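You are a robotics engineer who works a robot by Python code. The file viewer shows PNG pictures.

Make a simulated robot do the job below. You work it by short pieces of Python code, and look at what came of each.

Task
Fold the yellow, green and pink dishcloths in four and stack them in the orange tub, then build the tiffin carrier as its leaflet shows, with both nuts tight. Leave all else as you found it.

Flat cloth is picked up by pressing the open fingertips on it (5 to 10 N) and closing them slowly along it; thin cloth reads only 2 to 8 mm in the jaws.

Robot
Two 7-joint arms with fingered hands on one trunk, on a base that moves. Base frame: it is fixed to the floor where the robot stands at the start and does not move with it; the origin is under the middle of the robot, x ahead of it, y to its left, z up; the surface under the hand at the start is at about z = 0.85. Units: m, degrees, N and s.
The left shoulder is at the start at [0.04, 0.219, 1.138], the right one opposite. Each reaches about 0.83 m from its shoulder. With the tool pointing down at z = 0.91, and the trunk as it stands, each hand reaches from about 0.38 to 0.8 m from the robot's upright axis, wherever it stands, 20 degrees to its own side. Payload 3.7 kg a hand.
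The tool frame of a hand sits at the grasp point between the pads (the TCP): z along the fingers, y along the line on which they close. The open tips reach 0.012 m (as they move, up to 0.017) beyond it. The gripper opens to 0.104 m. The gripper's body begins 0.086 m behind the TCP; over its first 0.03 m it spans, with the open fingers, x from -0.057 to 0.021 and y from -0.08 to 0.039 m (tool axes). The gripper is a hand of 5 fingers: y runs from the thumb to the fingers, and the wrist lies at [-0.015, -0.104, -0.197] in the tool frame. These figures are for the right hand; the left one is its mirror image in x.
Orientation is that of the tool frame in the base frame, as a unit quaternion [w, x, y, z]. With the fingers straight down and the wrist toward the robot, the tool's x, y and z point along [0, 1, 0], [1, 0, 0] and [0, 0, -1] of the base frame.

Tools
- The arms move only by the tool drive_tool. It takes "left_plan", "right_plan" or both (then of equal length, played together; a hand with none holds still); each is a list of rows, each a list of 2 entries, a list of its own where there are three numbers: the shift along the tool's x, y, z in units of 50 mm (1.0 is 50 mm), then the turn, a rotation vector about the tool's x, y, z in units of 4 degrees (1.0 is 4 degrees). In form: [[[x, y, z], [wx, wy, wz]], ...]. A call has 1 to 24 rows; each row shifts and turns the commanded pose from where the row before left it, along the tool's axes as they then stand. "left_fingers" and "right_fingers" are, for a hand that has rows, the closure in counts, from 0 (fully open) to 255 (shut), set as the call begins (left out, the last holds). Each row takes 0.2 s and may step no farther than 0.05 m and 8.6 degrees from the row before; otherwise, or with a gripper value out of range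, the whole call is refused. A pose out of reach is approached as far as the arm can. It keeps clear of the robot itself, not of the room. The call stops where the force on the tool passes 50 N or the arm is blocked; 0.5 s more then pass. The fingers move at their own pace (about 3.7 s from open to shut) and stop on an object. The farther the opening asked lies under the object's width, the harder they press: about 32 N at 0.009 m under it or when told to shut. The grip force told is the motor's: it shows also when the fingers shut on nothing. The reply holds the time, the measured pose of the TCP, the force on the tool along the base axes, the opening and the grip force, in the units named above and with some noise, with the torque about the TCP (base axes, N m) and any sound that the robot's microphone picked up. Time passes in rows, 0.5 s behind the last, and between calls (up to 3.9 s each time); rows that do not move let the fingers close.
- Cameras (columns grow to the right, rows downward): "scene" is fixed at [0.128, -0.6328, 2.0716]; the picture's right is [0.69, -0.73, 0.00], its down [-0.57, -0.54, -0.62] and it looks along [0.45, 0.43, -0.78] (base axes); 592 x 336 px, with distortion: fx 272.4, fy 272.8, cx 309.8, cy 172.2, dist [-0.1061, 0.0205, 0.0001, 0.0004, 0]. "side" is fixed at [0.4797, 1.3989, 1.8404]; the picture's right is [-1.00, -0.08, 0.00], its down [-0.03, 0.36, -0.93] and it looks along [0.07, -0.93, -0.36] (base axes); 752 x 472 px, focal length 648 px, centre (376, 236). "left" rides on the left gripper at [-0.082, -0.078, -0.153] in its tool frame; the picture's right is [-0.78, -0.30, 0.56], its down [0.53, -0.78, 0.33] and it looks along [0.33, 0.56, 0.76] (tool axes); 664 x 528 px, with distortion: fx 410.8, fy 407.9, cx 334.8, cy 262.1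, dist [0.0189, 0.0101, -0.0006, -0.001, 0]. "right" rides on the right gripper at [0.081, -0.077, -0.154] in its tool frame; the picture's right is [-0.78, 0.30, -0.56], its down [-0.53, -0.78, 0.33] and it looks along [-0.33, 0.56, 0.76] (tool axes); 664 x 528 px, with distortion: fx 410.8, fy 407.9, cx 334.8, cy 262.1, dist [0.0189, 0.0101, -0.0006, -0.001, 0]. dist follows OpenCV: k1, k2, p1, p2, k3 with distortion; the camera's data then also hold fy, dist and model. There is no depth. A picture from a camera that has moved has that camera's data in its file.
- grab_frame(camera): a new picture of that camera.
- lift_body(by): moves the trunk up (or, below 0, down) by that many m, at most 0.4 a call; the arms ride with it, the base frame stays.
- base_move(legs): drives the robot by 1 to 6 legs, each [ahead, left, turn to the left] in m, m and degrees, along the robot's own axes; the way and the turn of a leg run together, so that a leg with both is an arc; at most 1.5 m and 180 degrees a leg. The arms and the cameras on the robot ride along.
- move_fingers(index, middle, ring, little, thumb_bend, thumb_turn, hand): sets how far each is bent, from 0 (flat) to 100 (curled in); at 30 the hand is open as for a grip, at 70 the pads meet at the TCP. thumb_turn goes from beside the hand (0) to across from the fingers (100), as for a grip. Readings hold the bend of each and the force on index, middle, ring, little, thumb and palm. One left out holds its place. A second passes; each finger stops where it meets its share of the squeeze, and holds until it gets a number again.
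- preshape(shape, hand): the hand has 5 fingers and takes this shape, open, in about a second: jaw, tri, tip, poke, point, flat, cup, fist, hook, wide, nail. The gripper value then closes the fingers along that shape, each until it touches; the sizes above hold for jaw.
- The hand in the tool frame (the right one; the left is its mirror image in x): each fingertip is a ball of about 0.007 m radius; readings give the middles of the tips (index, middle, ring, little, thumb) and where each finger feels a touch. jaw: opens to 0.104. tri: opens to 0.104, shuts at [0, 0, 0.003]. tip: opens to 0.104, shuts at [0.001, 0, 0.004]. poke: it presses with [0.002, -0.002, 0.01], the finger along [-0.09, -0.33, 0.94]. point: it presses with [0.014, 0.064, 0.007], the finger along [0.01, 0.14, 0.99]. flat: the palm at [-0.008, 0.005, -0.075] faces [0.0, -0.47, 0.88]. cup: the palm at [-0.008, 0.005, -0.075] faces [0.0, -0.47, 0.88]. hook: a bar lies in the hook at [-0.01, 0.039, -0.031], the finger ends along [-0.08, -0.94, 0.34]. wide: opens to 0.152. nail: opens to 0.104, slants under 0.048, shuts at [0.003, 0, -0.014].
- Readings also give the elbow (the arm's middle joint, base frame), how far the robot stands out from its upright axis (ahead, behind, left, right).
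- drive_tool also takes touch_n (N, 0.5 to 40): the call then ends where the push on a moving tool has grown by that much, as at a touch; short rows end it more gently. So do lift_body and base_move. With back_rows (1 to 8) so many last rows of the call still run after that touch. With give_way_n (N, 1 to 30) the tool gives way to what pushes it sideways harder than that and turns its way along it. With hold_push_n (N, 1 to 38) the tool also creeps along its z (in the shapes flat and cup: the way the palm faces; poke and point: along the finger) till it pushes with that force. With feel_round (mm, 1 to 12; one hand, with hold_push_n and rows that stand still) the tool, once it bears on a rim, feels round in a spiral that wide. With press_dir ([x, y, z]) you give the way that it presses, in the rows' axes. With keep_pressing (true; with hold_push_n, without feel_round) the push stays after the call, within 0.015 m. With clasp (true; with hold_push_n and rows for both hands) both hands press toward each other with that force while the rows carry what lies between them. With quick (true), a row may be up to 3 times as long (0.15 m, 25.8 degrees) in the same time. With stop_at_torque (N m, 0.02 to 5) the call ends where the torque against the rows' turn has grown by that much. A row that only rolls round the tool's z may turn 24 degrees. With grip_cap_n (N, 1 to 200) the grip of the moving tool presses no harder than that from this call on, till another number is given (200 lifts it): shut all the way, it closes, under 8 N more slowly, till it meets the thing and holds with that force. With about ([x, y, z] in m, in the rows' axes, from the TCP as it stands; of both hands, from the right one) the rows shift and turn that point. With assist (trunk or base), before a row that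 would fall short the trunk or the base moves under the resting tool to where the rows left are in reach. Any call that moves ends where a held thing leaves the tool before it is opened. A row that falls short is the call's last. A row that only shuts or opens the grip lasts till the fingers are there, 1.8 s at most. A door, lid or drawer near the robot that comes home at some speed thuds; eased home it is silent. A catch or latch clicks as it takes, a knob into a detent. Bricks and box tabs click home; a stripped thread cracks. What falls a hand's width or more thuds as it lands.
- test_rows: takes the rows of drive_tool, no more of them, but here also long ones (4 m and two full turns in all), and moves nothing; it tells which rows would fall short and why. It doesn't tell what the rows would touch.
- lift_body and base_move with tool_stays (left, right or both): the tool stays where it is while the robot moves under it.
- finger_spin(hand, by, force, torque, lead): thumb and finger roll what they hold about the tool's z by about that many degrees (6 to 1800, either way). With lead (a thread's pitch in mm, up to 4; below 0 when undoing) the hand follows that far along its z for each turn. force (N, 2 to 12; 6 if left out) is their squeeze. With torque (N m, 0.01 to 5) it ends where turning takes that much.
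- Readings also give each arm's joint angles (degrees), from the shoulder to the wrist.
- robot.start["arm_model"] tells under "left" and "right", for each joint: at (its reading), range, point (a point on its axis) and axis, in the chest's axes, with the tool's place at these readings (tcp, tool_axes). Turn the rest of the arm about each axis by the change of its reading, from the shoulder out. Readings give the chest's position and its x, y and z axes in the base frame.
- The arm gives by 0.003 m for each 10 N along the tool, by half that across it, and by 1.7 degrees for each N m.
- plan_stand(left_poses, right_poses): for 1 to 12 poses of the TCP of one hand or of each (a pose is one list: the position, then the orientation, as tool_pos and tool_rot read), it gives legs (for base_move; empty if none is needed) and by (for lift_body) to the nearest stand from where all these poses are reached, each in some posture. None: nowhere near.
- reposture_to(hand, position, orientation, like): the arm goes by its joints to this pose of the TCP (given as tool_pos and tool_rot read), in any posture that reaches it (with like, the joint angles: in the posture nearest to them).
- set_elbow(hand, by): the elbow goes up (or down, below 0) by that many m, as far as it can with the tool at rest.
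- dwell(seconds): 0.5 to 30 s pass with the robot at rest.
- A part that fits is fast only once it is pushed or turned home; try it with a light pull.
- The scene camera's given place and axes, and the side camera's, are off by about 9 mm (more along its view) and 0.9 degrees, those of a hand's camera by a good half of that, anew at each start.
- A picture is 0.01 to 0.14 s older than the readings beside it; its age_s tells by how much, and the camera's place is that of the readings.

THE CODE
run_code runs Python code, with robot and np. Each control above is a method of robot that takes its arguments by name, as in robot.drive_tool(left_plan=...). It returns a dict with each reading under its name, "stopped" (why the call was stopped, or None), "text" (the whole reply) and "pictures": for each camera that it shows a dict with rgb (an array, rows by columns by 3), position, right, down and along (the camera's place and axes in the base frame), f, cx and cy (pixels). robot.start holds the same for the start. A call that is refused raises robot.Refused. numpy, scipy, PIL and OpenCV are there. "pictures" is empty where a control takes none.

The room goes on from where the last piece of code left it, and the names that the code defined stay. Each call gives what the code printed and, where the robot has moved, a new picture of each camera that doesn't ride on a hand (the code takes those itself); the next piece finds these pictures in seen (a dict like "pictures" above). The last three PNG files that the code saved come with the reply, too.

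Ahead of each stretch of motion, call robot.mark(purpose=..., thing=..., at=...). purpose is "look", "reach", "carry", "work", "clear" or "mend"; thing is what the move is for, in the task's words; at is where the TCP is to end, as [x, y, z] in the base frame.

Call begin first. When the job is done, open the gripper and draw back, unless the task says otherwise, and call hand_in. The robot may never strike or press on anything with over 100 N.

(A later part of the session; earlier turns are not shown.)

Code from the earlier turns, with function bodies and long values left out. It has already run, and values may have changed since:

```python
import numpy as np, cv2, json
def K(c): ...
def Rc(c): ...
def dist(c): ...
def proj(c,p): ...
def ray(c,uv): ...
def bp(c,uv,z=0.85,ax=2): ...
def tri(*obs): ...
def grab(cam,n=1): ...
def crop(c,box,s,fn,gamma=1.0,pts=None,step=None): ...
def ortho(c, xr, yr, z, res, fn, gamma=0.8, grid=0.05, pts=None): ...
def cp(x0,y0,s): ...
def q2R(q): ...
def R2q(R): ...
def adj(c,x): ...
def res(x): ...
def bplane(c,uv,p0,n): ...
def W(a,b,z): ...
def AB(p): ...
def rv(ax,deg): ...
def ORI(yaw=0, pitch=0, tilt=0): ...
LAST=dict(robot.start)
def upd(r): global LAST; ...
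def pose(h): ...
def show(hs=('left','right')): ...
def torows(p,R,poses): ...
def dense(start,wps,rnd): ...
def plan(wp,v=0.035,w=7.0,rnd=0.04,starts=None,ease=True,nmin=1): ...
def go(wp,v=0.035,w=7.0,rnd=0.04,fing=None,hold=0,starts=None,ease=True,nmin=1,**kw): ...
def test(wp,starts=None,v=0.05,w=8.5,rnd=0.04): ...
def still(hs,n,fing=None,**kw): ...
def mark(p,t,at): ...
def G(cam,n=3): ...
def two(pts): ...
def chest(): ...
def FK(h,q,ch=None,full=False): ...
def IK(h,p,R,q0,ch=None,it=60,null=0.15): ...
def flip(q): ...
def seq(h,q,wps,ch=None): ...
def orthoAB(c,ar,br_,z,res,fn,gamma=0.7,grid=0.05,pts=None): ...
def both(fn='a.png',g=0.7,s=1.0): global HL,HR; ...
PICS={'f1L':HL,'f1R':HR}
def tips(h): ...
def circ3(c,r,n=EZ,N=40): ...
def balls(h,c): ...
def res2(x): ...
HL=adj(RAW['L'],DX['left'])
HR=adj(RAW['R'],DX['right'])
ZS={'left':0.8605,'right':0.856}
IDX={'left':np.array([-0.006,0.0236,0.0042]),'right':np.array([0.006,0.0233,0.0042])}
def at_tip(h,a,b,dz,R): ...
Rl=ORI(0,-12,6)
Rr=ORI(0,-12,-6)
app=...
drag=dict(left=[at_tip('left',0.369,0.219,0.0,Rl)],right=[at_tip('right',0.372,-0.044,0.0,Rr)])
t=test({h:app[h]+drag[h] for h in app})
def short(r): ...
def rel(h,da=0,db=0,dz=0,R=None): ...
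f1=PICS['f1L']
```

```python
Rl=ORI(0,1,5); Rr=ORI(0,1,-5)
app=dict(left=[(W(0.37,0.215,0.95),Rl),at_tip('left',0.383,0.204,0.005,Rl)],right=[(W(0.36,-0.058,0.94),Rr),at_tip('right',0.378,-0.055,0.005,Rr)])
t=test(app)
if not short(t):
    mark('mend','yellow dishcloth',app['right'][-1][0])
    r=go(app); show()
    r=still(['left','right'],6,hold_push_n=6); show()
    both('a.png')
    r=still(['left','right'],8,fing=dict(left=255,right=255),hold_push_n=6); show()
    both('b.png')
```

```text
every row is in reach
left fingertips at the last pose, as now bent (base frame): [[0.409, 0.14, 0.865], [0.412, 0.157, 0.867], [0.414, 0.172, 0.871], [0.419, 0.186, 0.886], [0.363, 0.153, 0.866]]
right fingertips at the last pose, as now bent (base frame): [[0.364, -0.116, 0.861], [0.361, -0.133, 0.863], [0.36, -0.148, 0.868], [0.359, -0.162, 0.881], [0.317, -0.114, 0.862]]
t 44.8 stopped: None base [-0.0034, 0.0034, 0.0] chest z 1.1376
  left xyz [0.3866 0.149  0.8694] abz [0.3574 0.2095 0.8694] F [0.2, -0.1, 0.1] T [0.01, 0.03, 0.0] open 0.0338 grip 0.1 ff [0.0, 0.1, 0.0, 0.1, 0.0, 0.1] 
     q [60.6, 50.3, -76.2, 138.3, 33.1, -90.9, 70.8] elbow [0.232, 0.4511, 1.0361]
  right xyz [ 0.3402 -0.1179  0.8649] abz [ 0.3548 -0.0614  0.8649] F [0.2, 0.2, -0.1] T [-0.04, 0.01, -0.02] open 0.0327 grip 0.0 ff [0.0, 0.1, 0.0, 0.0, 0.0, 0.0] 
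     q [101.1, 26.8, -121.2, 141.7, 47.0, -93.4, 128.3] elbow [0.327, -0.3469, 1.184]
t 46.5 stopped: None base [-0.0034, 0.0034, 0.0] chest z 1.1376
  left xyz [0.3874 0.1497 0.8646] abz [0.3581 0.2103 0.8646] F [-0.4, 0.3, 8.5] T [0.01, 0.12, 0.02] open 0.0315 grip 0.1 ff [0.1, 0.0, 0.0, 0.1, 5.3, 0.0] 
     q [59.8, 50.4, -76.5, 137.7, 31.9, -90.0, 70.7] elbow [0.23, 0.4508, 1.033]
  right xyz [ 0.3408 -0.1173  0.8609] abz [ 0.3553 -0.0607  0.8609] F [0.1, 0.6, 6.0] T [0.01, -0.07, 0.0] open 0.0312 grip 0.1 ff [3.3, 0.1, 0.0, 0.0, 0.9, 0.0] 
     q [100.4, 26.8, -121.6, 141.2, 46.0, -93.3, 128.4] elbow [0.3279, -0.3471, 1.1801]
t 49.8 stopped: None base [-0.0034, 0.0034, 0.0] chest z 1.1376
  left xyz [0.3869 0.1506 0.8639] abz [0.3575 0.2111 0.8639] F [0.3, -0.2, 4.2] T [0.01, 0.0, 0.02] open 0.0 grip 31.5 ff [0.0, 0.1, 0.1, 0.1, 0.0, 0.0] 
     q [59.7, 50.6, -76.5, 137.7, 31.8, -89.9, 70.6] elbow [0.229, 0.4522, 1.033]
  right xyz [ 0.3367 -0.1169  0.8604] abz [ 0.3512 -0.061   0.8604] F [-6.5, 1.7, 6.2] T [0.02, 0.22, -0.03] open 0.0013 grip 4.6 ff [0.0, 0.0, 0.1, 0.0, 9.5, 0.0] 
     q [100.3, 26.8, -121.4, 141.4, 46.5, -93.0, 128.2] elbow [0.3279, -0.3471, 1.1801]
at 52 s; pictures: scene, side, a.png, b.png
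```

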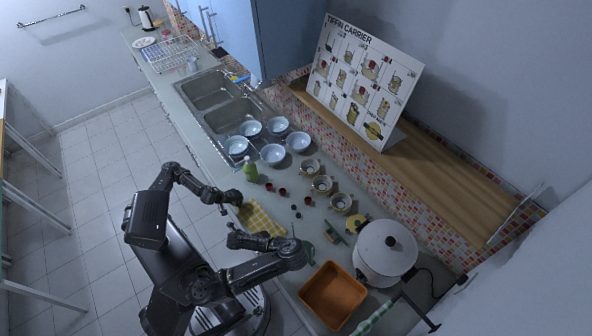

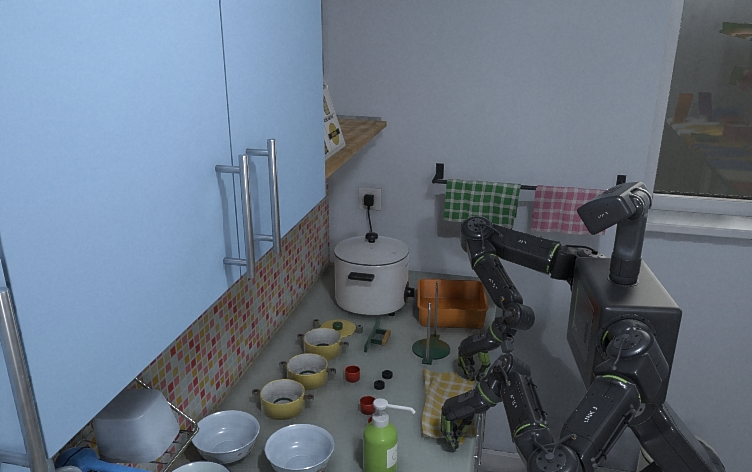

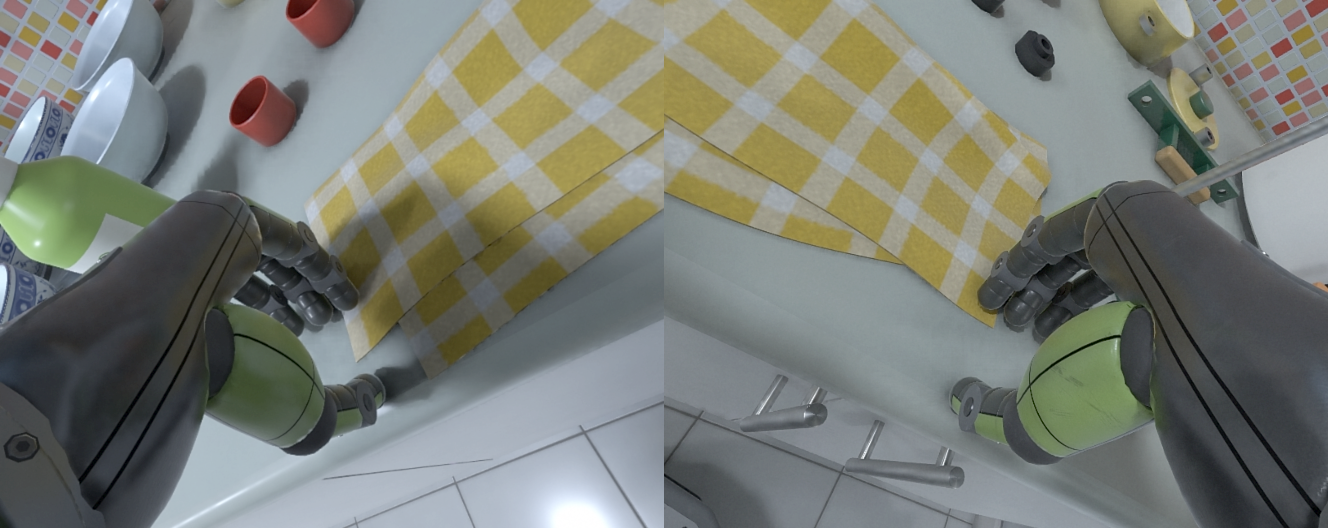

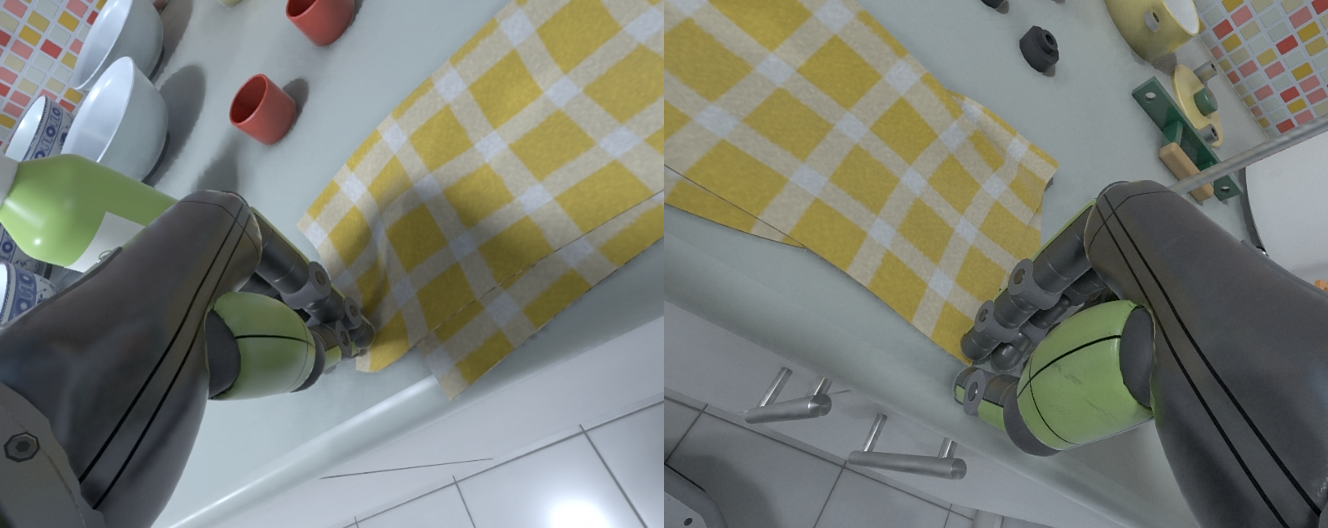

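```python
print(LAST['left_fingertips'],LAST['left_bend'],LAST['right_fingertips'],LAST['right_bend'])
r=robot.grab_frame(camera='left'); print({k:r[k] for k in r if 'finger' in k or 'open' in k or 'force' in k})
both()
crop(HL,(270,240,490,440),5,'a.png',0.6)
crop(HR,(200,240,420,440),5,'b.png',0.6)
```

```text
[[-0.0066, 0.001, 0.0039], [0.0126, 0.0016, 0.0051], [0.0273, -0.0003, -0.0006], [0.0415, 0.0005, -0.0112], [0.0015, 0.0011, 0.0008]] [71.0, 71.0, 72.0, 72.0, 70.0, 100.0] [[0.0063, -0.0042, 0.0015], [-0.011, -0.0015, 0.0032], [-0.0271, -0.0005, 0.0], [-0.0424, 0.0027, -0.0132], [0.0002, -0.0196, 0.003]] [72.0, 72.0, 72.0, 72.0, 62.0, 100.0]
{}
at 55 s; pictures: a.png, b.png
```

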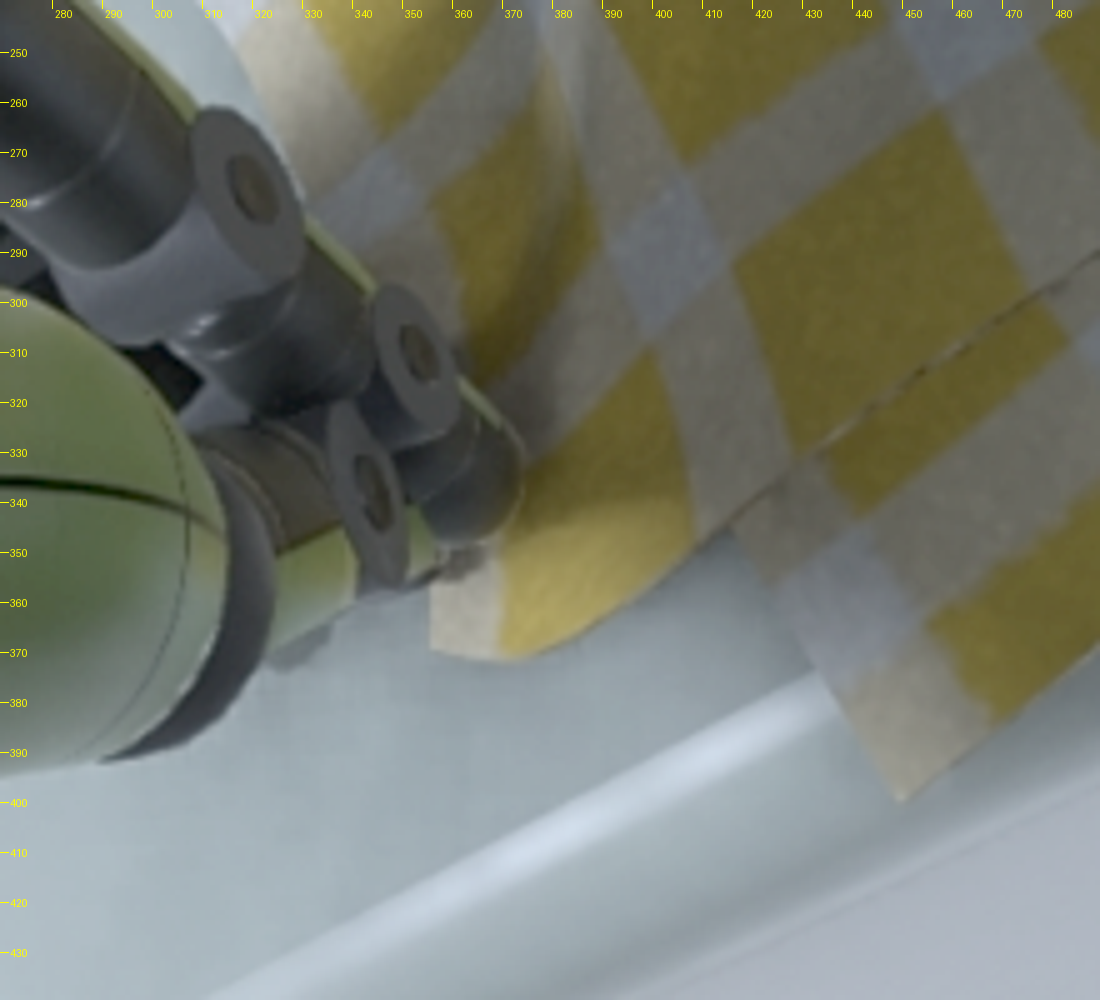

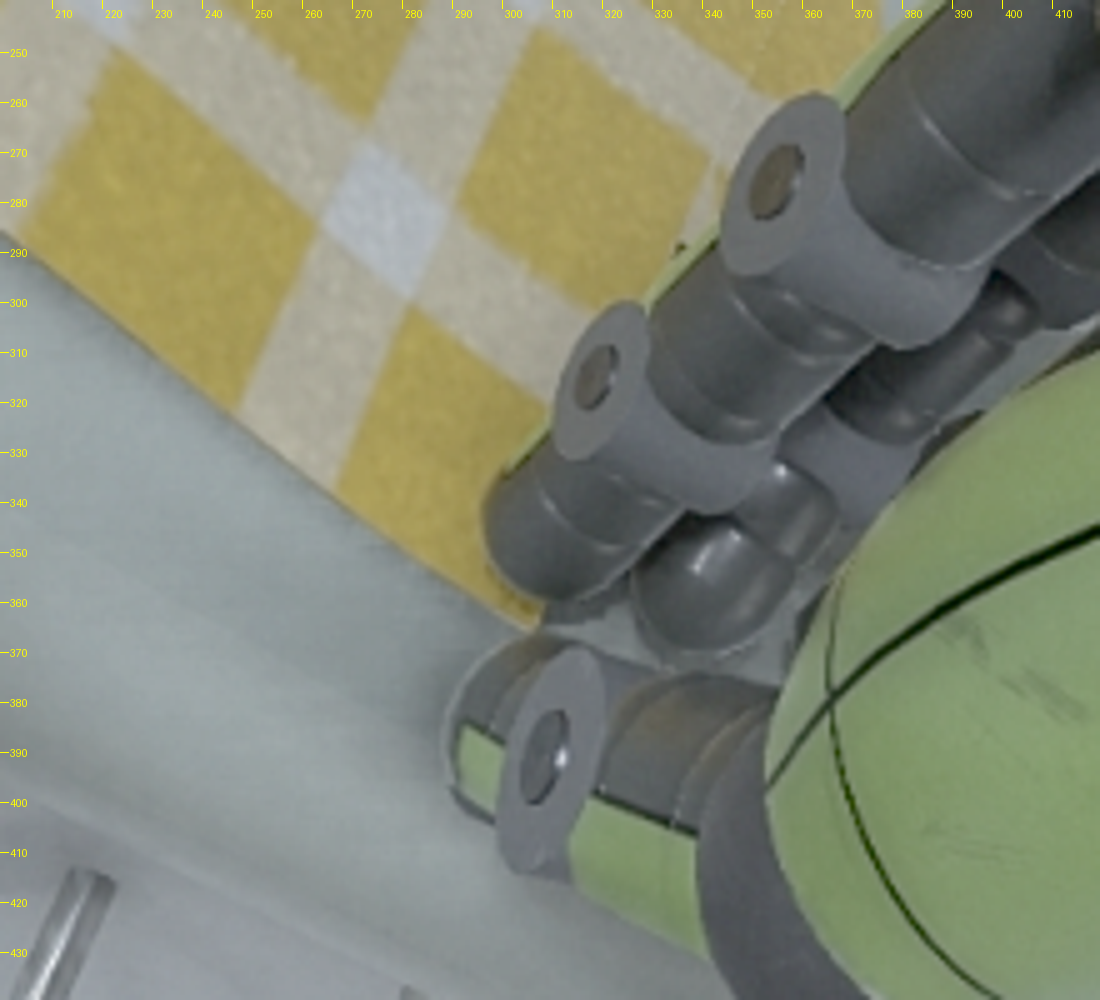

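```python
r=go(dict(right=[rel('right',0.008,0,0.0003,ORI(0,-4,-5))]),v=0.004,hold=3,hold_push_n=3); show('right'); print(LAST['right_fingertips'])
crop(G('right',2),(200,240,420,440),4,'b.png',0.6)
r=go(dict(left=[rel('left',0.008,0,0.035)],right=[rel('right',0.006,0,0.035)]),v=0.012); show(); print(LAST['left_fingertips'],LAST['right_fingertips'])
both('a.png')
```

```text
t 59.0 stopped: None base [-0.0034, 0.0034, 0.0] chest z 1.1377
  right xyz [ 0.3481 -0.1193  0.8592] abz [ 0.3628 -0.0615  0.8592] F [-0.1, 0.9, 3.8] T [0.01, 0.01, -0.02] open 0.0 grip 15.3 ff [0.1, 0.0, 0.0, 0.1, 0.0, 0.0] 
     q [101.3, 29.8, -120.2, 138.2, 50.3, -87.9, 122.0] elbow [0.32, -0.3621, 1.184]
[[0.0043, -0.0028, 0.0025], [-0.0106, -0.0033, 0.0033], [-0.0271, -0.0005, 0.0], [-0.0432, 0.0018, -0.0124], [-0.0019, -0.0108, 0.0021]]
t 60.7 stopped: None base [-0.0034, 0.0034, 0.0] chest z 1.1375
  left xyz [0.3948 0.1486 0.8962] abz [0.3656 0.2104 0.8962] F [0.0, -0.4, -0.2] T [0.05, -0.02, 0.03] open 0.0 grip 11.7 ff [0.0, 0.0, 0.1, 0.1, 0.1, 0.1] 
     q [63.8, 49.6, -72.6, 137.9, 38.7, -93.2, 69.2] elbow [0.24, 0.448, 1.0461]
  right xyz [ 0.3546 -0.1205  0.8936] abz [ 0.3694 -0.0616  0.8936] F [0.2, -0.1, 0.0] T [0.02, 0.02, 0.0] open 0.0 grip 3.0 ff [0.0, 0.0, 0.0, 0.0, 0.1, 0.0] 
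     q [105.8, 31.9, -115.9, 138.9, 57.1, -88.2, 118.0] elbow [0.3109, -0.3718, 1.2061]
[[-0.006, 0.0029, 0.0038], [0.0115, 0.0032, 0.004], [0.0271, 0.0033, -0.0003], [0.0423, 0.0053, -0.0126], [0.0019, -0.0034, 0.0029]] [[0.0071, 0.0004, 0.0022], [-0.0117, 0.0004, 0.0024], [-0.0269, 0.0041, 0.0004], [-0.0429, 0.0048, -0.0124], [-0.0014, -0.0069, -0.0008]]
at 61 s; pictures: scene, side, b.png, a.png
```

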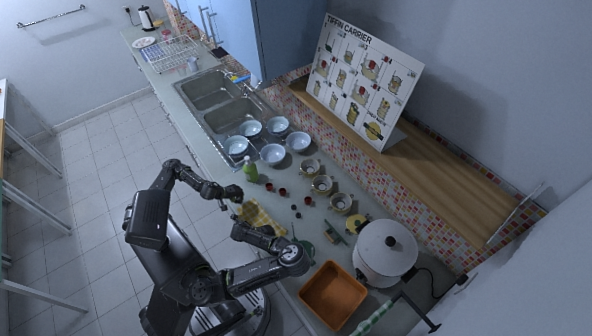

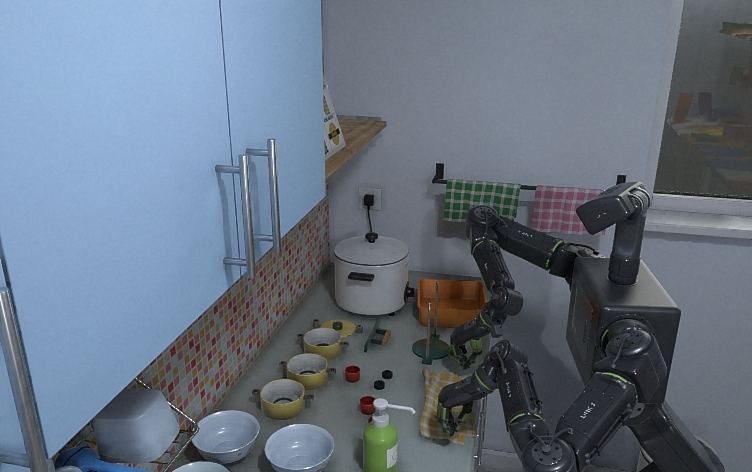

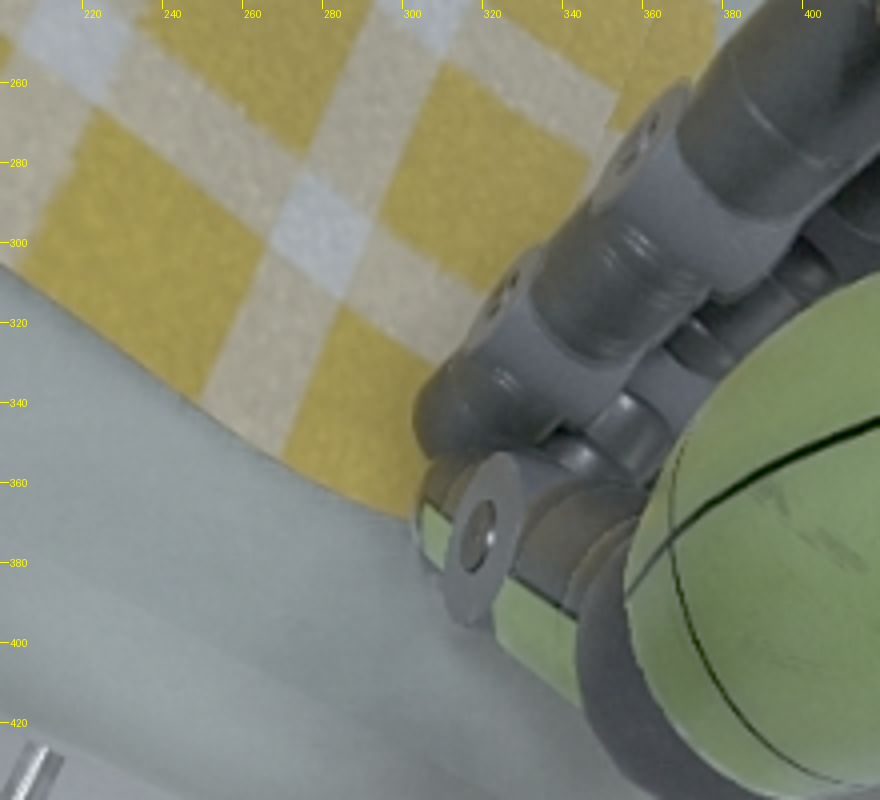

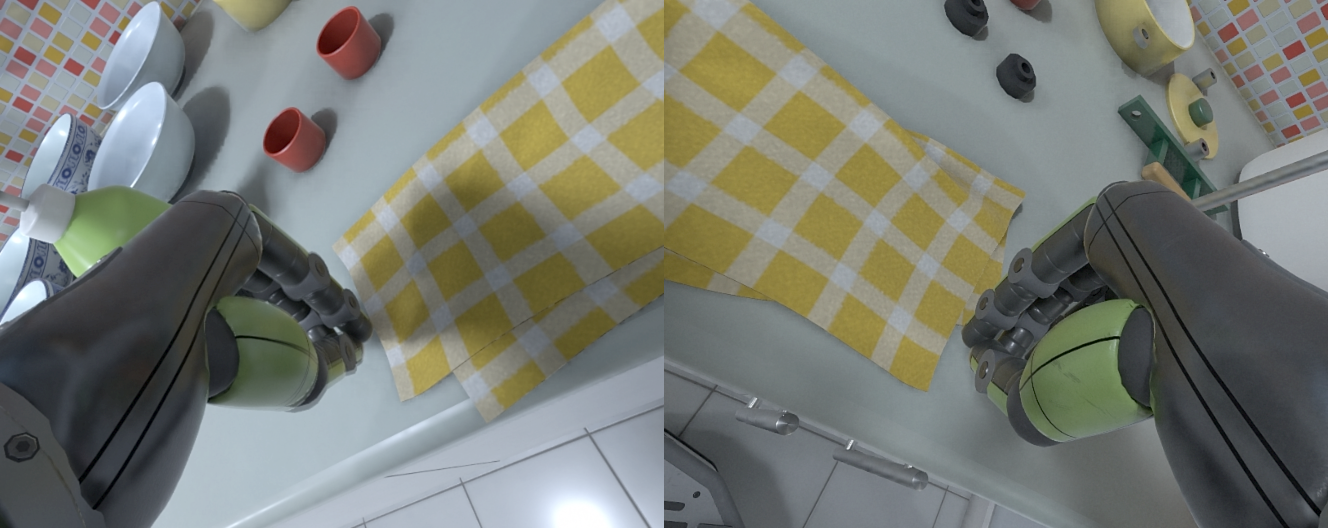

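```python
orthoAB(HL,(0.28,0.52),(0.05,0.29),0.854,0.0003,'a.png',grid=0.02)
orthoAB(HR,(0.28,0.52),(-0.12,0.12),0.851,0.0003,'b.png',grid=0.02)
orthoAB(G('scene',10),(0.28,0.56),(-0.14,0.28),0.852,0.0005,'c.png',grid=0.05);
```

```text
at 61 s; pictures: a.png, b.png, c.png
```

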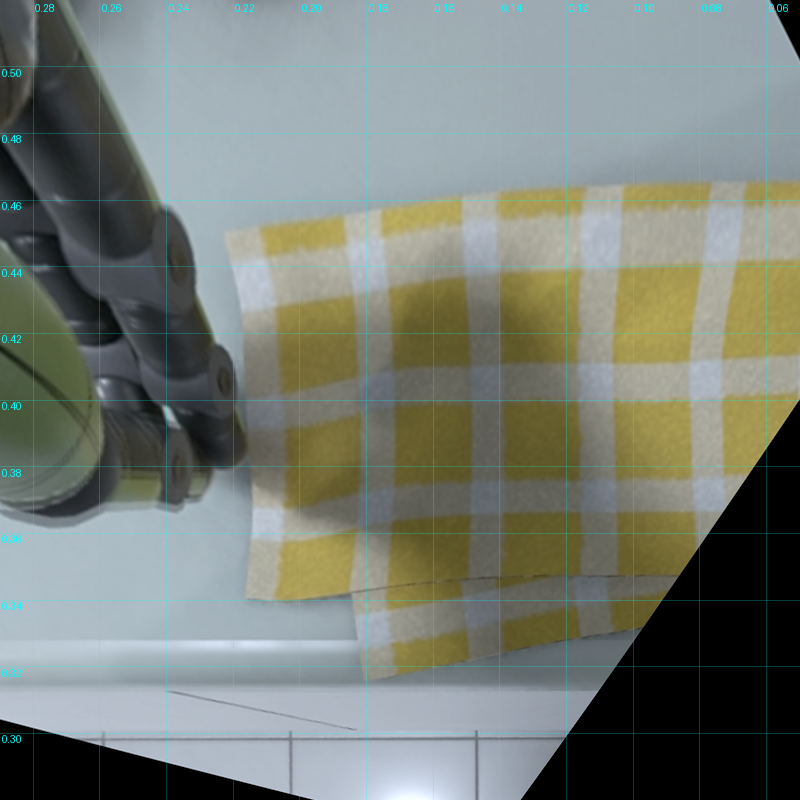

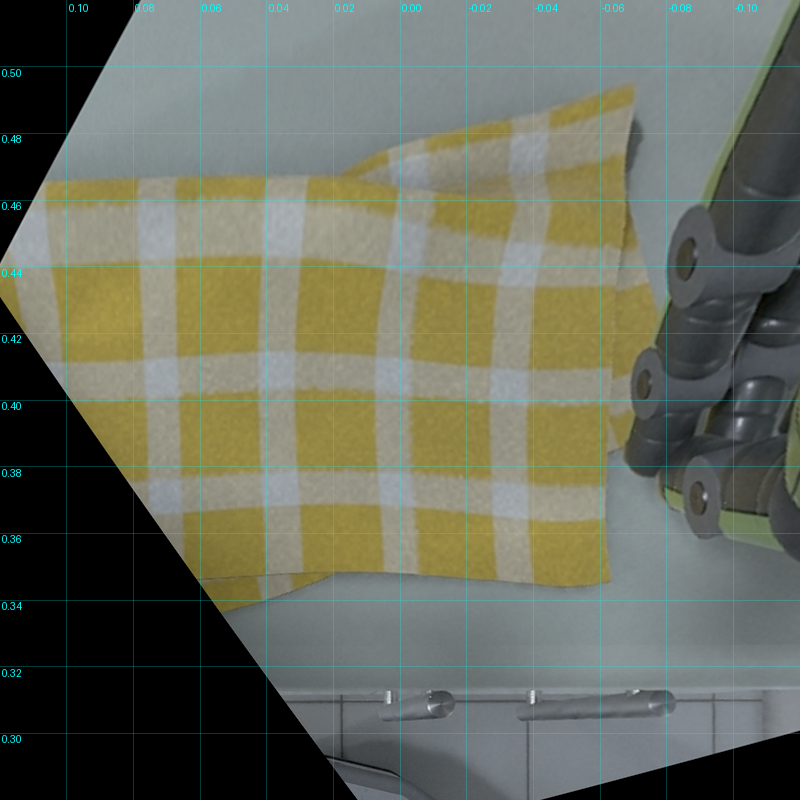

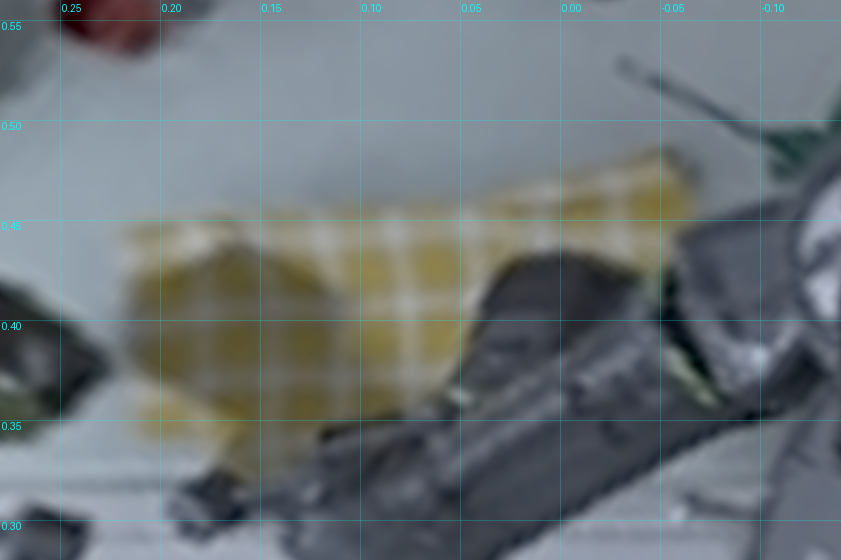

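```python
mark('mend','yellow dishcloth',W(0.353,-0.038,0.861))
r=upd(robot.preshape(shape='tip',hand='left')); r=upd(robot.preshape(shape='tip',hand='right'))
print(LAST['left_fingertips'],LAST['right_fingertips'])
Rl=ORI(0,1,0); Rr=ORI(85,1,0)
app=dict(left=[(W(0.3645,0.208,0.885),Rl)],right=[(W(0.37,-0.045,0.905),ORI(45,0,0)),(W(0.353,-0.038,0.882),Rr)])
t=test(app)
if not short(t):
    r=go(app,w=6,fing=dict(left=202,right=202)); show(); print(LAST['left_fingertips'],LAST['right_fingertips'])
    both()
```

```text
[[0.001, 0.0582, 0.0021], [0.0085, -0.0039, -0.0471], [0.0248, -0.0074, -0.055], [0.0354, -0.0086, -0.0624], [-0.0012, -0.0603, 0.0013]] [[0.002, 0.0555, 0.0042], [-0.0105, -0.0044, -0.0439], [-0.0246, -0.0079, -0.0531], [-0.0365, -0.0094, -0.0578], [-0.001, -0.0559, 0.0015]]
Traceback (most recent call last):
  File "code29", line 7, in <module>
    t=test(app)
  File "code8", line 70, in test
    pl=plan(wp,v*n,w*n,rnd,None,False)
  File "code8", line 45, in plan
    cost=np.maximum(cost,np.maximum(np.linalg.norm(np.diff(ps,axis=0),axis=1)/v,dr/w))
ValueError: operands could not be broadcast together with shapes (60,) (120,)
at 64 s; pictures: scene, side
```

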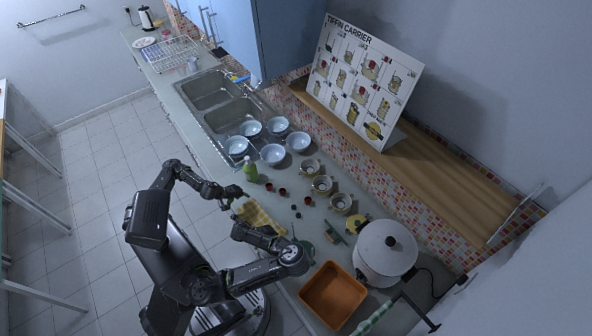

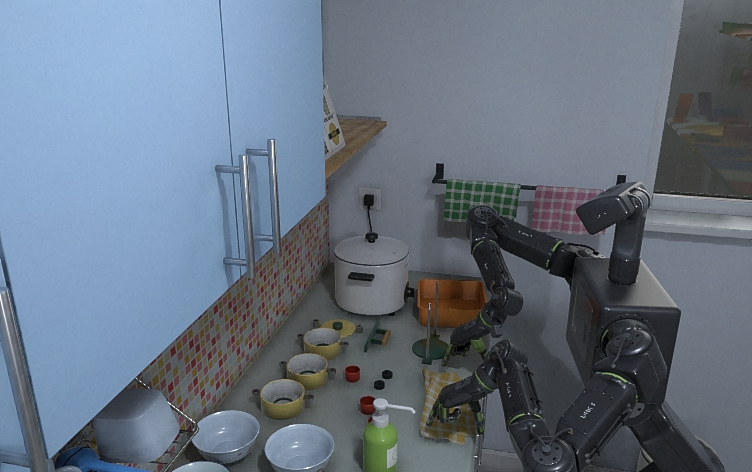

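```python
app=dict(left=[(W(0.365,0.209,0.892),Rl),(W(0.3645,0.208,0.885),Rl)],right=[(W(0.36,-0.05,0.892),ORI(45,0,0)),(W(0.353,-0.038,0.882),Rr)])
t=test(app)
if not short(t):
    r=go(app,w=6,fing=dict(left=202,right=202)); show(); print(LAST['left_fingertips'],LAST['right_fingertips'])
    both()
```

```text
every row is in reach
left fingertips at the last pose, as now bent (base frame): [[0.451, 0.137, 0.884], [0.39, 0.156, 0.932], [0.39, 0.172, 0.94], [0.39, 0.184, 0.947], [0.335, 0.155, 0.883]]
right fingertips at the last pose, as now bent (base frame): [[0.356, -0.042, 0.879], [0.35, -0.101, 0.929], [0.365, -0.108, 0.938], [0.376, -0.112, 0.943], [0.327, -0.151, 0.879]]
t 69.3 stopped: None base [-0.0034, 0.0034, 0.0] chest z 1.1366
  left xyz [0.3934 0.1463 0.8856] abz [0.3646 0.208  0.8856] F [0.5, -0.4, 0.1] T [0.04, 0.08, 0.01] open 0.0207 grip 0.0 ff [0.1, 0.1, 0.0, 0.0, 0.0, 0.0] 
     q [60.6, 52.8, -71.5, 138.0, 38.1, -86.5, 69.9] elbow [0.2229, 0.4602, 1.041]
  right xyz [ 0.3433 -0.0948  0.8822] abz [ 0.3541 -0.0381  0.8822] F [0.0, 0.1, 0.1] T [-0.04, 0.0, 0.0] open 0.0201 grip 0.1 ff [0.0, 0.0, 0.1, 0.1, 0.0, 0.1] 
     q [108.7, 52.0, -125.2, 129.9, 86.2, -29.0, -0.2] elbow [0.2411, -0.4589, 1.1931]
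[[-0.0006, 0.0169, 0.0043], [0.0085, -0.0039, -0.0471], [0.0248, -0.0074, -0.055], [0.0367, -0.0076, -0.0626], [-0.0011, -0.018, 0.003]] [[-0.0004, 0.0176, 0.0044], [-0.0085, -0.0032, -0.0471], [-0.0247, -0.0074, -0.0561], [-0.0366, -0.0072, -0.0607], [-0.0001, -0.0192, 0.0027]]
at 69 s; pictures: scene, side, a.png
```

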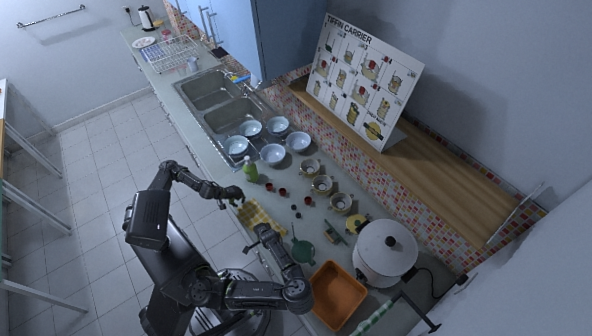

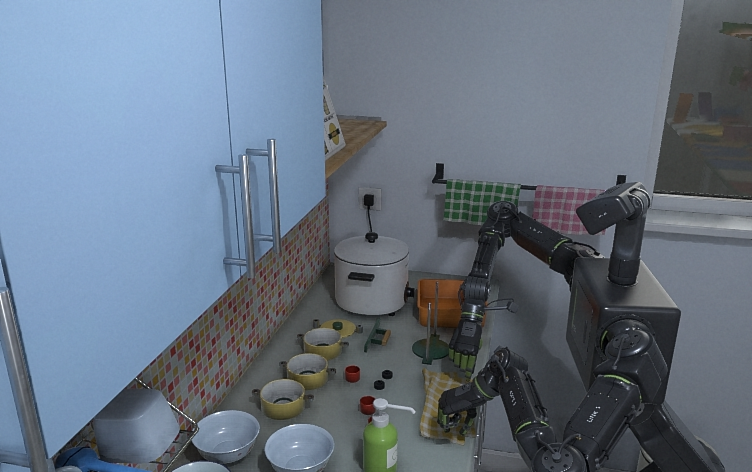

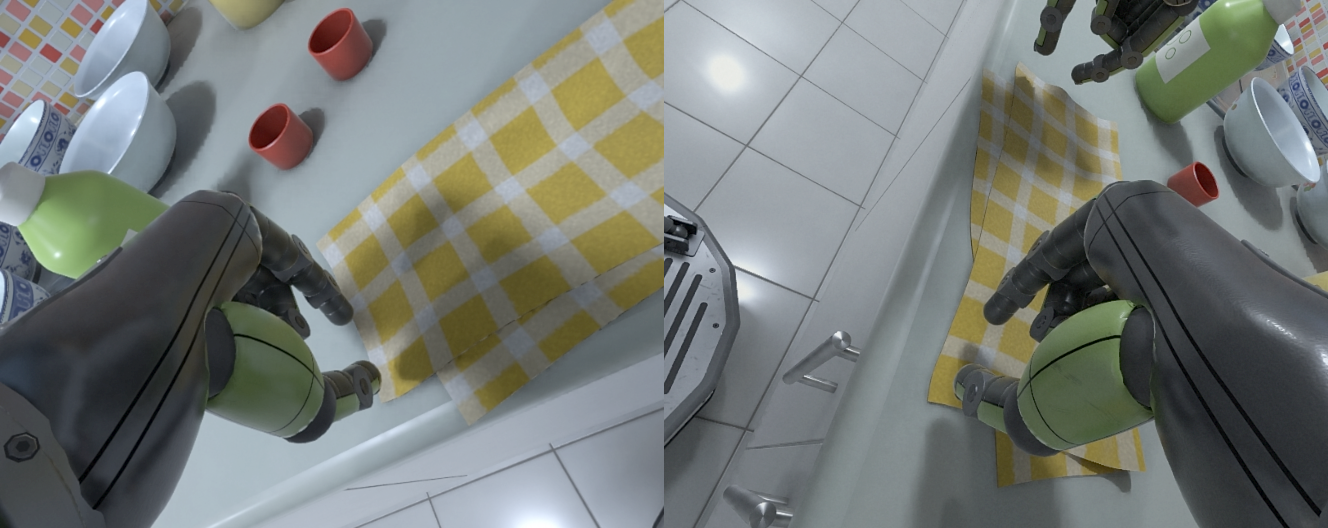

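```python
tl=AB(tips('left')[[0,4]]); tr=AB(tips('right')[[0,4]]); print(tl,tr)
orthoAB(HL,(0.30,0.46),(0.12,0.28),0.854,0.0002,'a.png',grid=0.02,pts=tl)
orthoAB(HR,(0.30,0.46),(-0.11,0.05),0.850,0.0002,'b.png',grid=0.02,pts=tr)
crop(HR,(280,0,500,260),4,'c.png',0.7)
```

```text
[[0.3816 0.2074 0.8816]
 [0.3466 0.2069 0.8822]] [[ 0.3562 -0.0205  0.8782]
 [ 0.3524 -0.0571  0.8791]]
at 69 s; pictures: a.png, b.png, c.png
```

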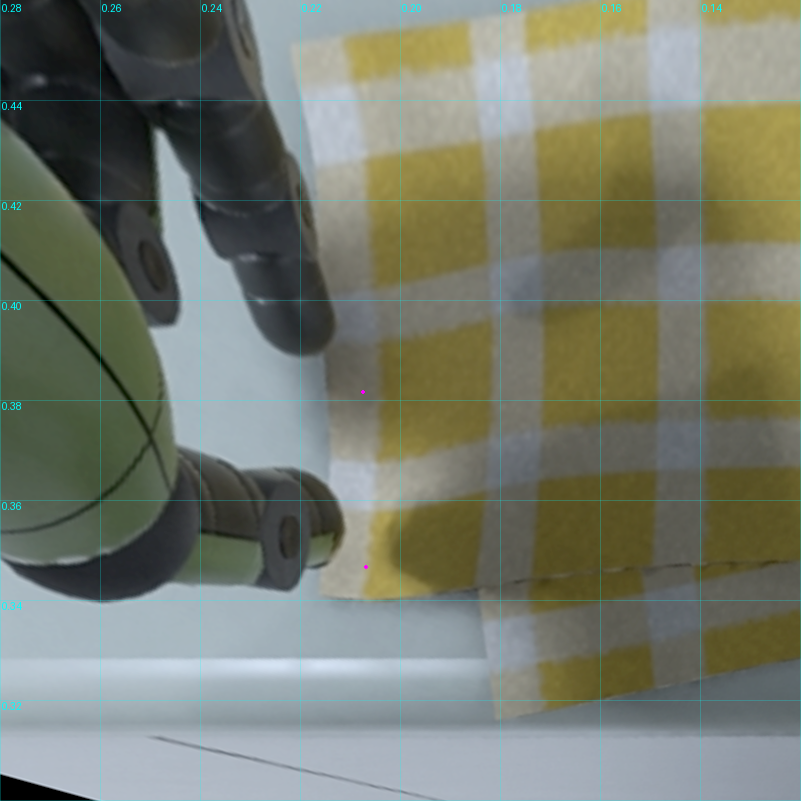

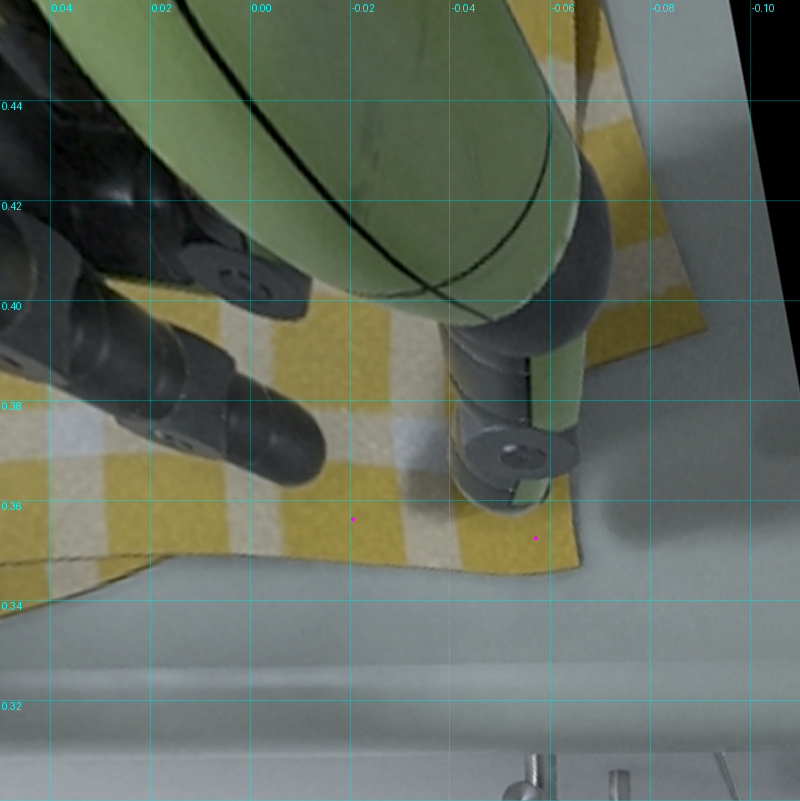

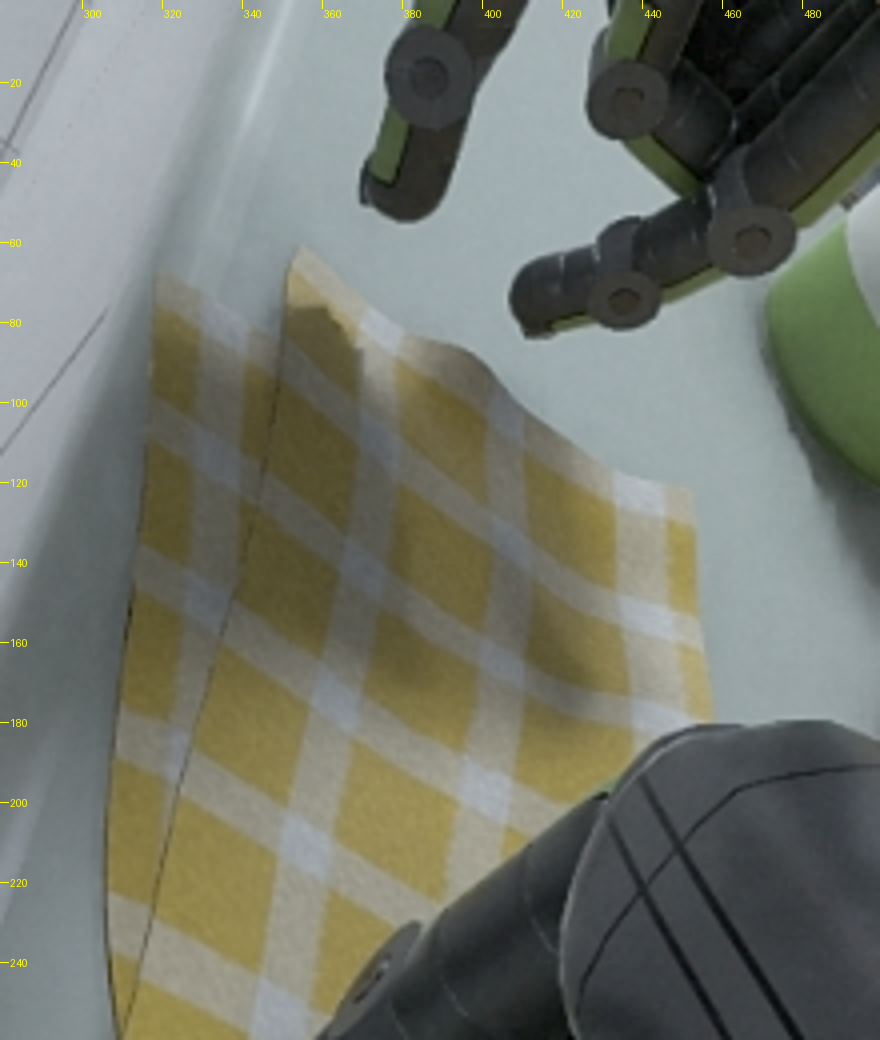

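```python
r=go(dict(left=[(W(0.365,0.2055,0.868),ORI(0,2,0))],right=[(W(0.353,-0.037,0.863),ORI(85,2,0))]),v=0.012)
r=still(['left','right'],6,hold_push_n=5); show()
r=still(['left','right'],7,fing=dict(left=255,right=255),hold_push_n=5); show(); print(LAST['left_fingertips'],LAST['right_fingertips'])
both('a.png')
r=go(dict(left=[rel('left',0.005,0,0.035)],right=[rel('right',0.008,0,0.035)]),v=0.012); show(); print(LAST['left_fingertips'],LAST['right_fingertips'])
both('b.png')
```

```text
t 72.0 stopped: None base [-0.0034, 0.0034, 0.0] chest z 1.1364
  left xyz [0.3933 0.1432 0.8645] abz [0.365  0.2049 0.8645] F [-0.1, -0.1, 4.7] T [0.03, 0.14, 0.0] open 0.0222 grip 0.0 ff [0.0, 0.0, 0.0, 0.0, 0.0, 0.0] 
     q [57.1, 52.9, -73.2, 137.0, 32.9, -83.4, 70.7] elbow [0.2158, 0.461, 1.0298]
  right xyz [ 0.3406 -0.0936  0.8616] abz [ 0.3512 -0.0373  0.8616] F [-0.1, -0.7, 6.4] T [-0.15, 0.05, 0.0] open 0.0181 grip 0.1 ff [0.1, 0.1, 0.1, 0.0, 0.1, 0.1] 
     q [103.6, 52.0, -124.1, 129.0, 81.3, -28.1, 0.4] elbow [0.2451, -0.4589, 1.175]
t 78.7 stopped: None base [-0.0034, 0.0034, 0.0] chest z 1.1364
  left xyz [0.3941 0.1431 0.8528] abz [0.3658 0.2049 0.8528] F [-0.9, 0.3, 4.7] T [-0.01, -0.08, 0.01] open 0.0 grip 31.5 ff [0.0, 0.0, 0.1, 0.0, 1.1, 0.1] 
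     q [55.4, 53.0, -74.0, 136.3, 30.4, -81.9, 70.8] elbow [0.2128, 0.4611, 1.024]
  right xyz [ 0.3408 -0.0932  0.8553] abz [ 0.3514 -0.0369  0.8553] F [0.6, -0.5, 4.8] T [-0.02, -0.04, 0.0] open 0.0 grip 32.0 ff [0.0, 0.1, 0.1, 0.1, 0.0, 0.0] 
     q [102.4, 51.9, -124.2, 128.7, 79.5, -27.4, 1.0] elbow [0.246, -0.459, 1.171]
[[-0.0066, -0.023, -0.0095], [0.009, 0.0038, -0.0545], [0.025, -0.0051, -0.065], [0.0366, -0.0055, -0.0702], [0.0043, 0.0172, -0.0076]] [[0.0042, -0.0162, -0.0056], [-0.0094, 0.0047, -0.053], [-0.0243, -0.0039, -0.0641], [-0.0363, -0.0059, -0.0698], [-0.0083, 0.0123, -0.0029]]
t 83.1 stopped: None base [-0.0034, 0.0034, 0.0] chest z 1.1363
  left xyz [0.3996 0.1435 0.8853] abz [0.3712 0.2062 0.8853] F [0.2, -0.5, -0.5] T [0.04, -0.01, 0.03] open 0.0 grip 3.6 ff [0.0, 0.0, 0.0, 0.0, 0.0, 0.1] 
     q [59.5, 52.5, -70.4, 137.2, 37.2, -85.5, 69.4] elbow [0.223, 0.4592, 1.0372]
  right xyz [ 0.3488 -0.0948  0.8885] abz [ 0.3595 -0.0372  0.8885] F [0.2, 0.1, 0.0] T [-0.02, 0.02, 0.0] open 0.0 grip 2.9 ff [0.0, 0.1, 0.1, 0.0, 0.1, 0.0] 
     q [106.8, 53.1, -121.5, 128.8, 89.7, -31.2, -4.6] elbow [0.2381, -0.463, 1.186]
[[-0.0053, -0.0052, 0.0008], [0.0094, -0.0044, -0.0503], [0.0253, -0.0074, -0.0576], [0.0361, -0.0083, -0.0645], [0.0067, 0.0011, -0.0001]] [[0.0048, -0.0024, 0.0018], [-0.0088, -0.0043, -0.0518], [-0.0249, -0.0073, -0.0601], [-0.0371, -0.0085, -0.0643], [-0.0056, -0.0003, -0.0001]]
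at 83 s; pictures: scene, side, a.png, b.png
```

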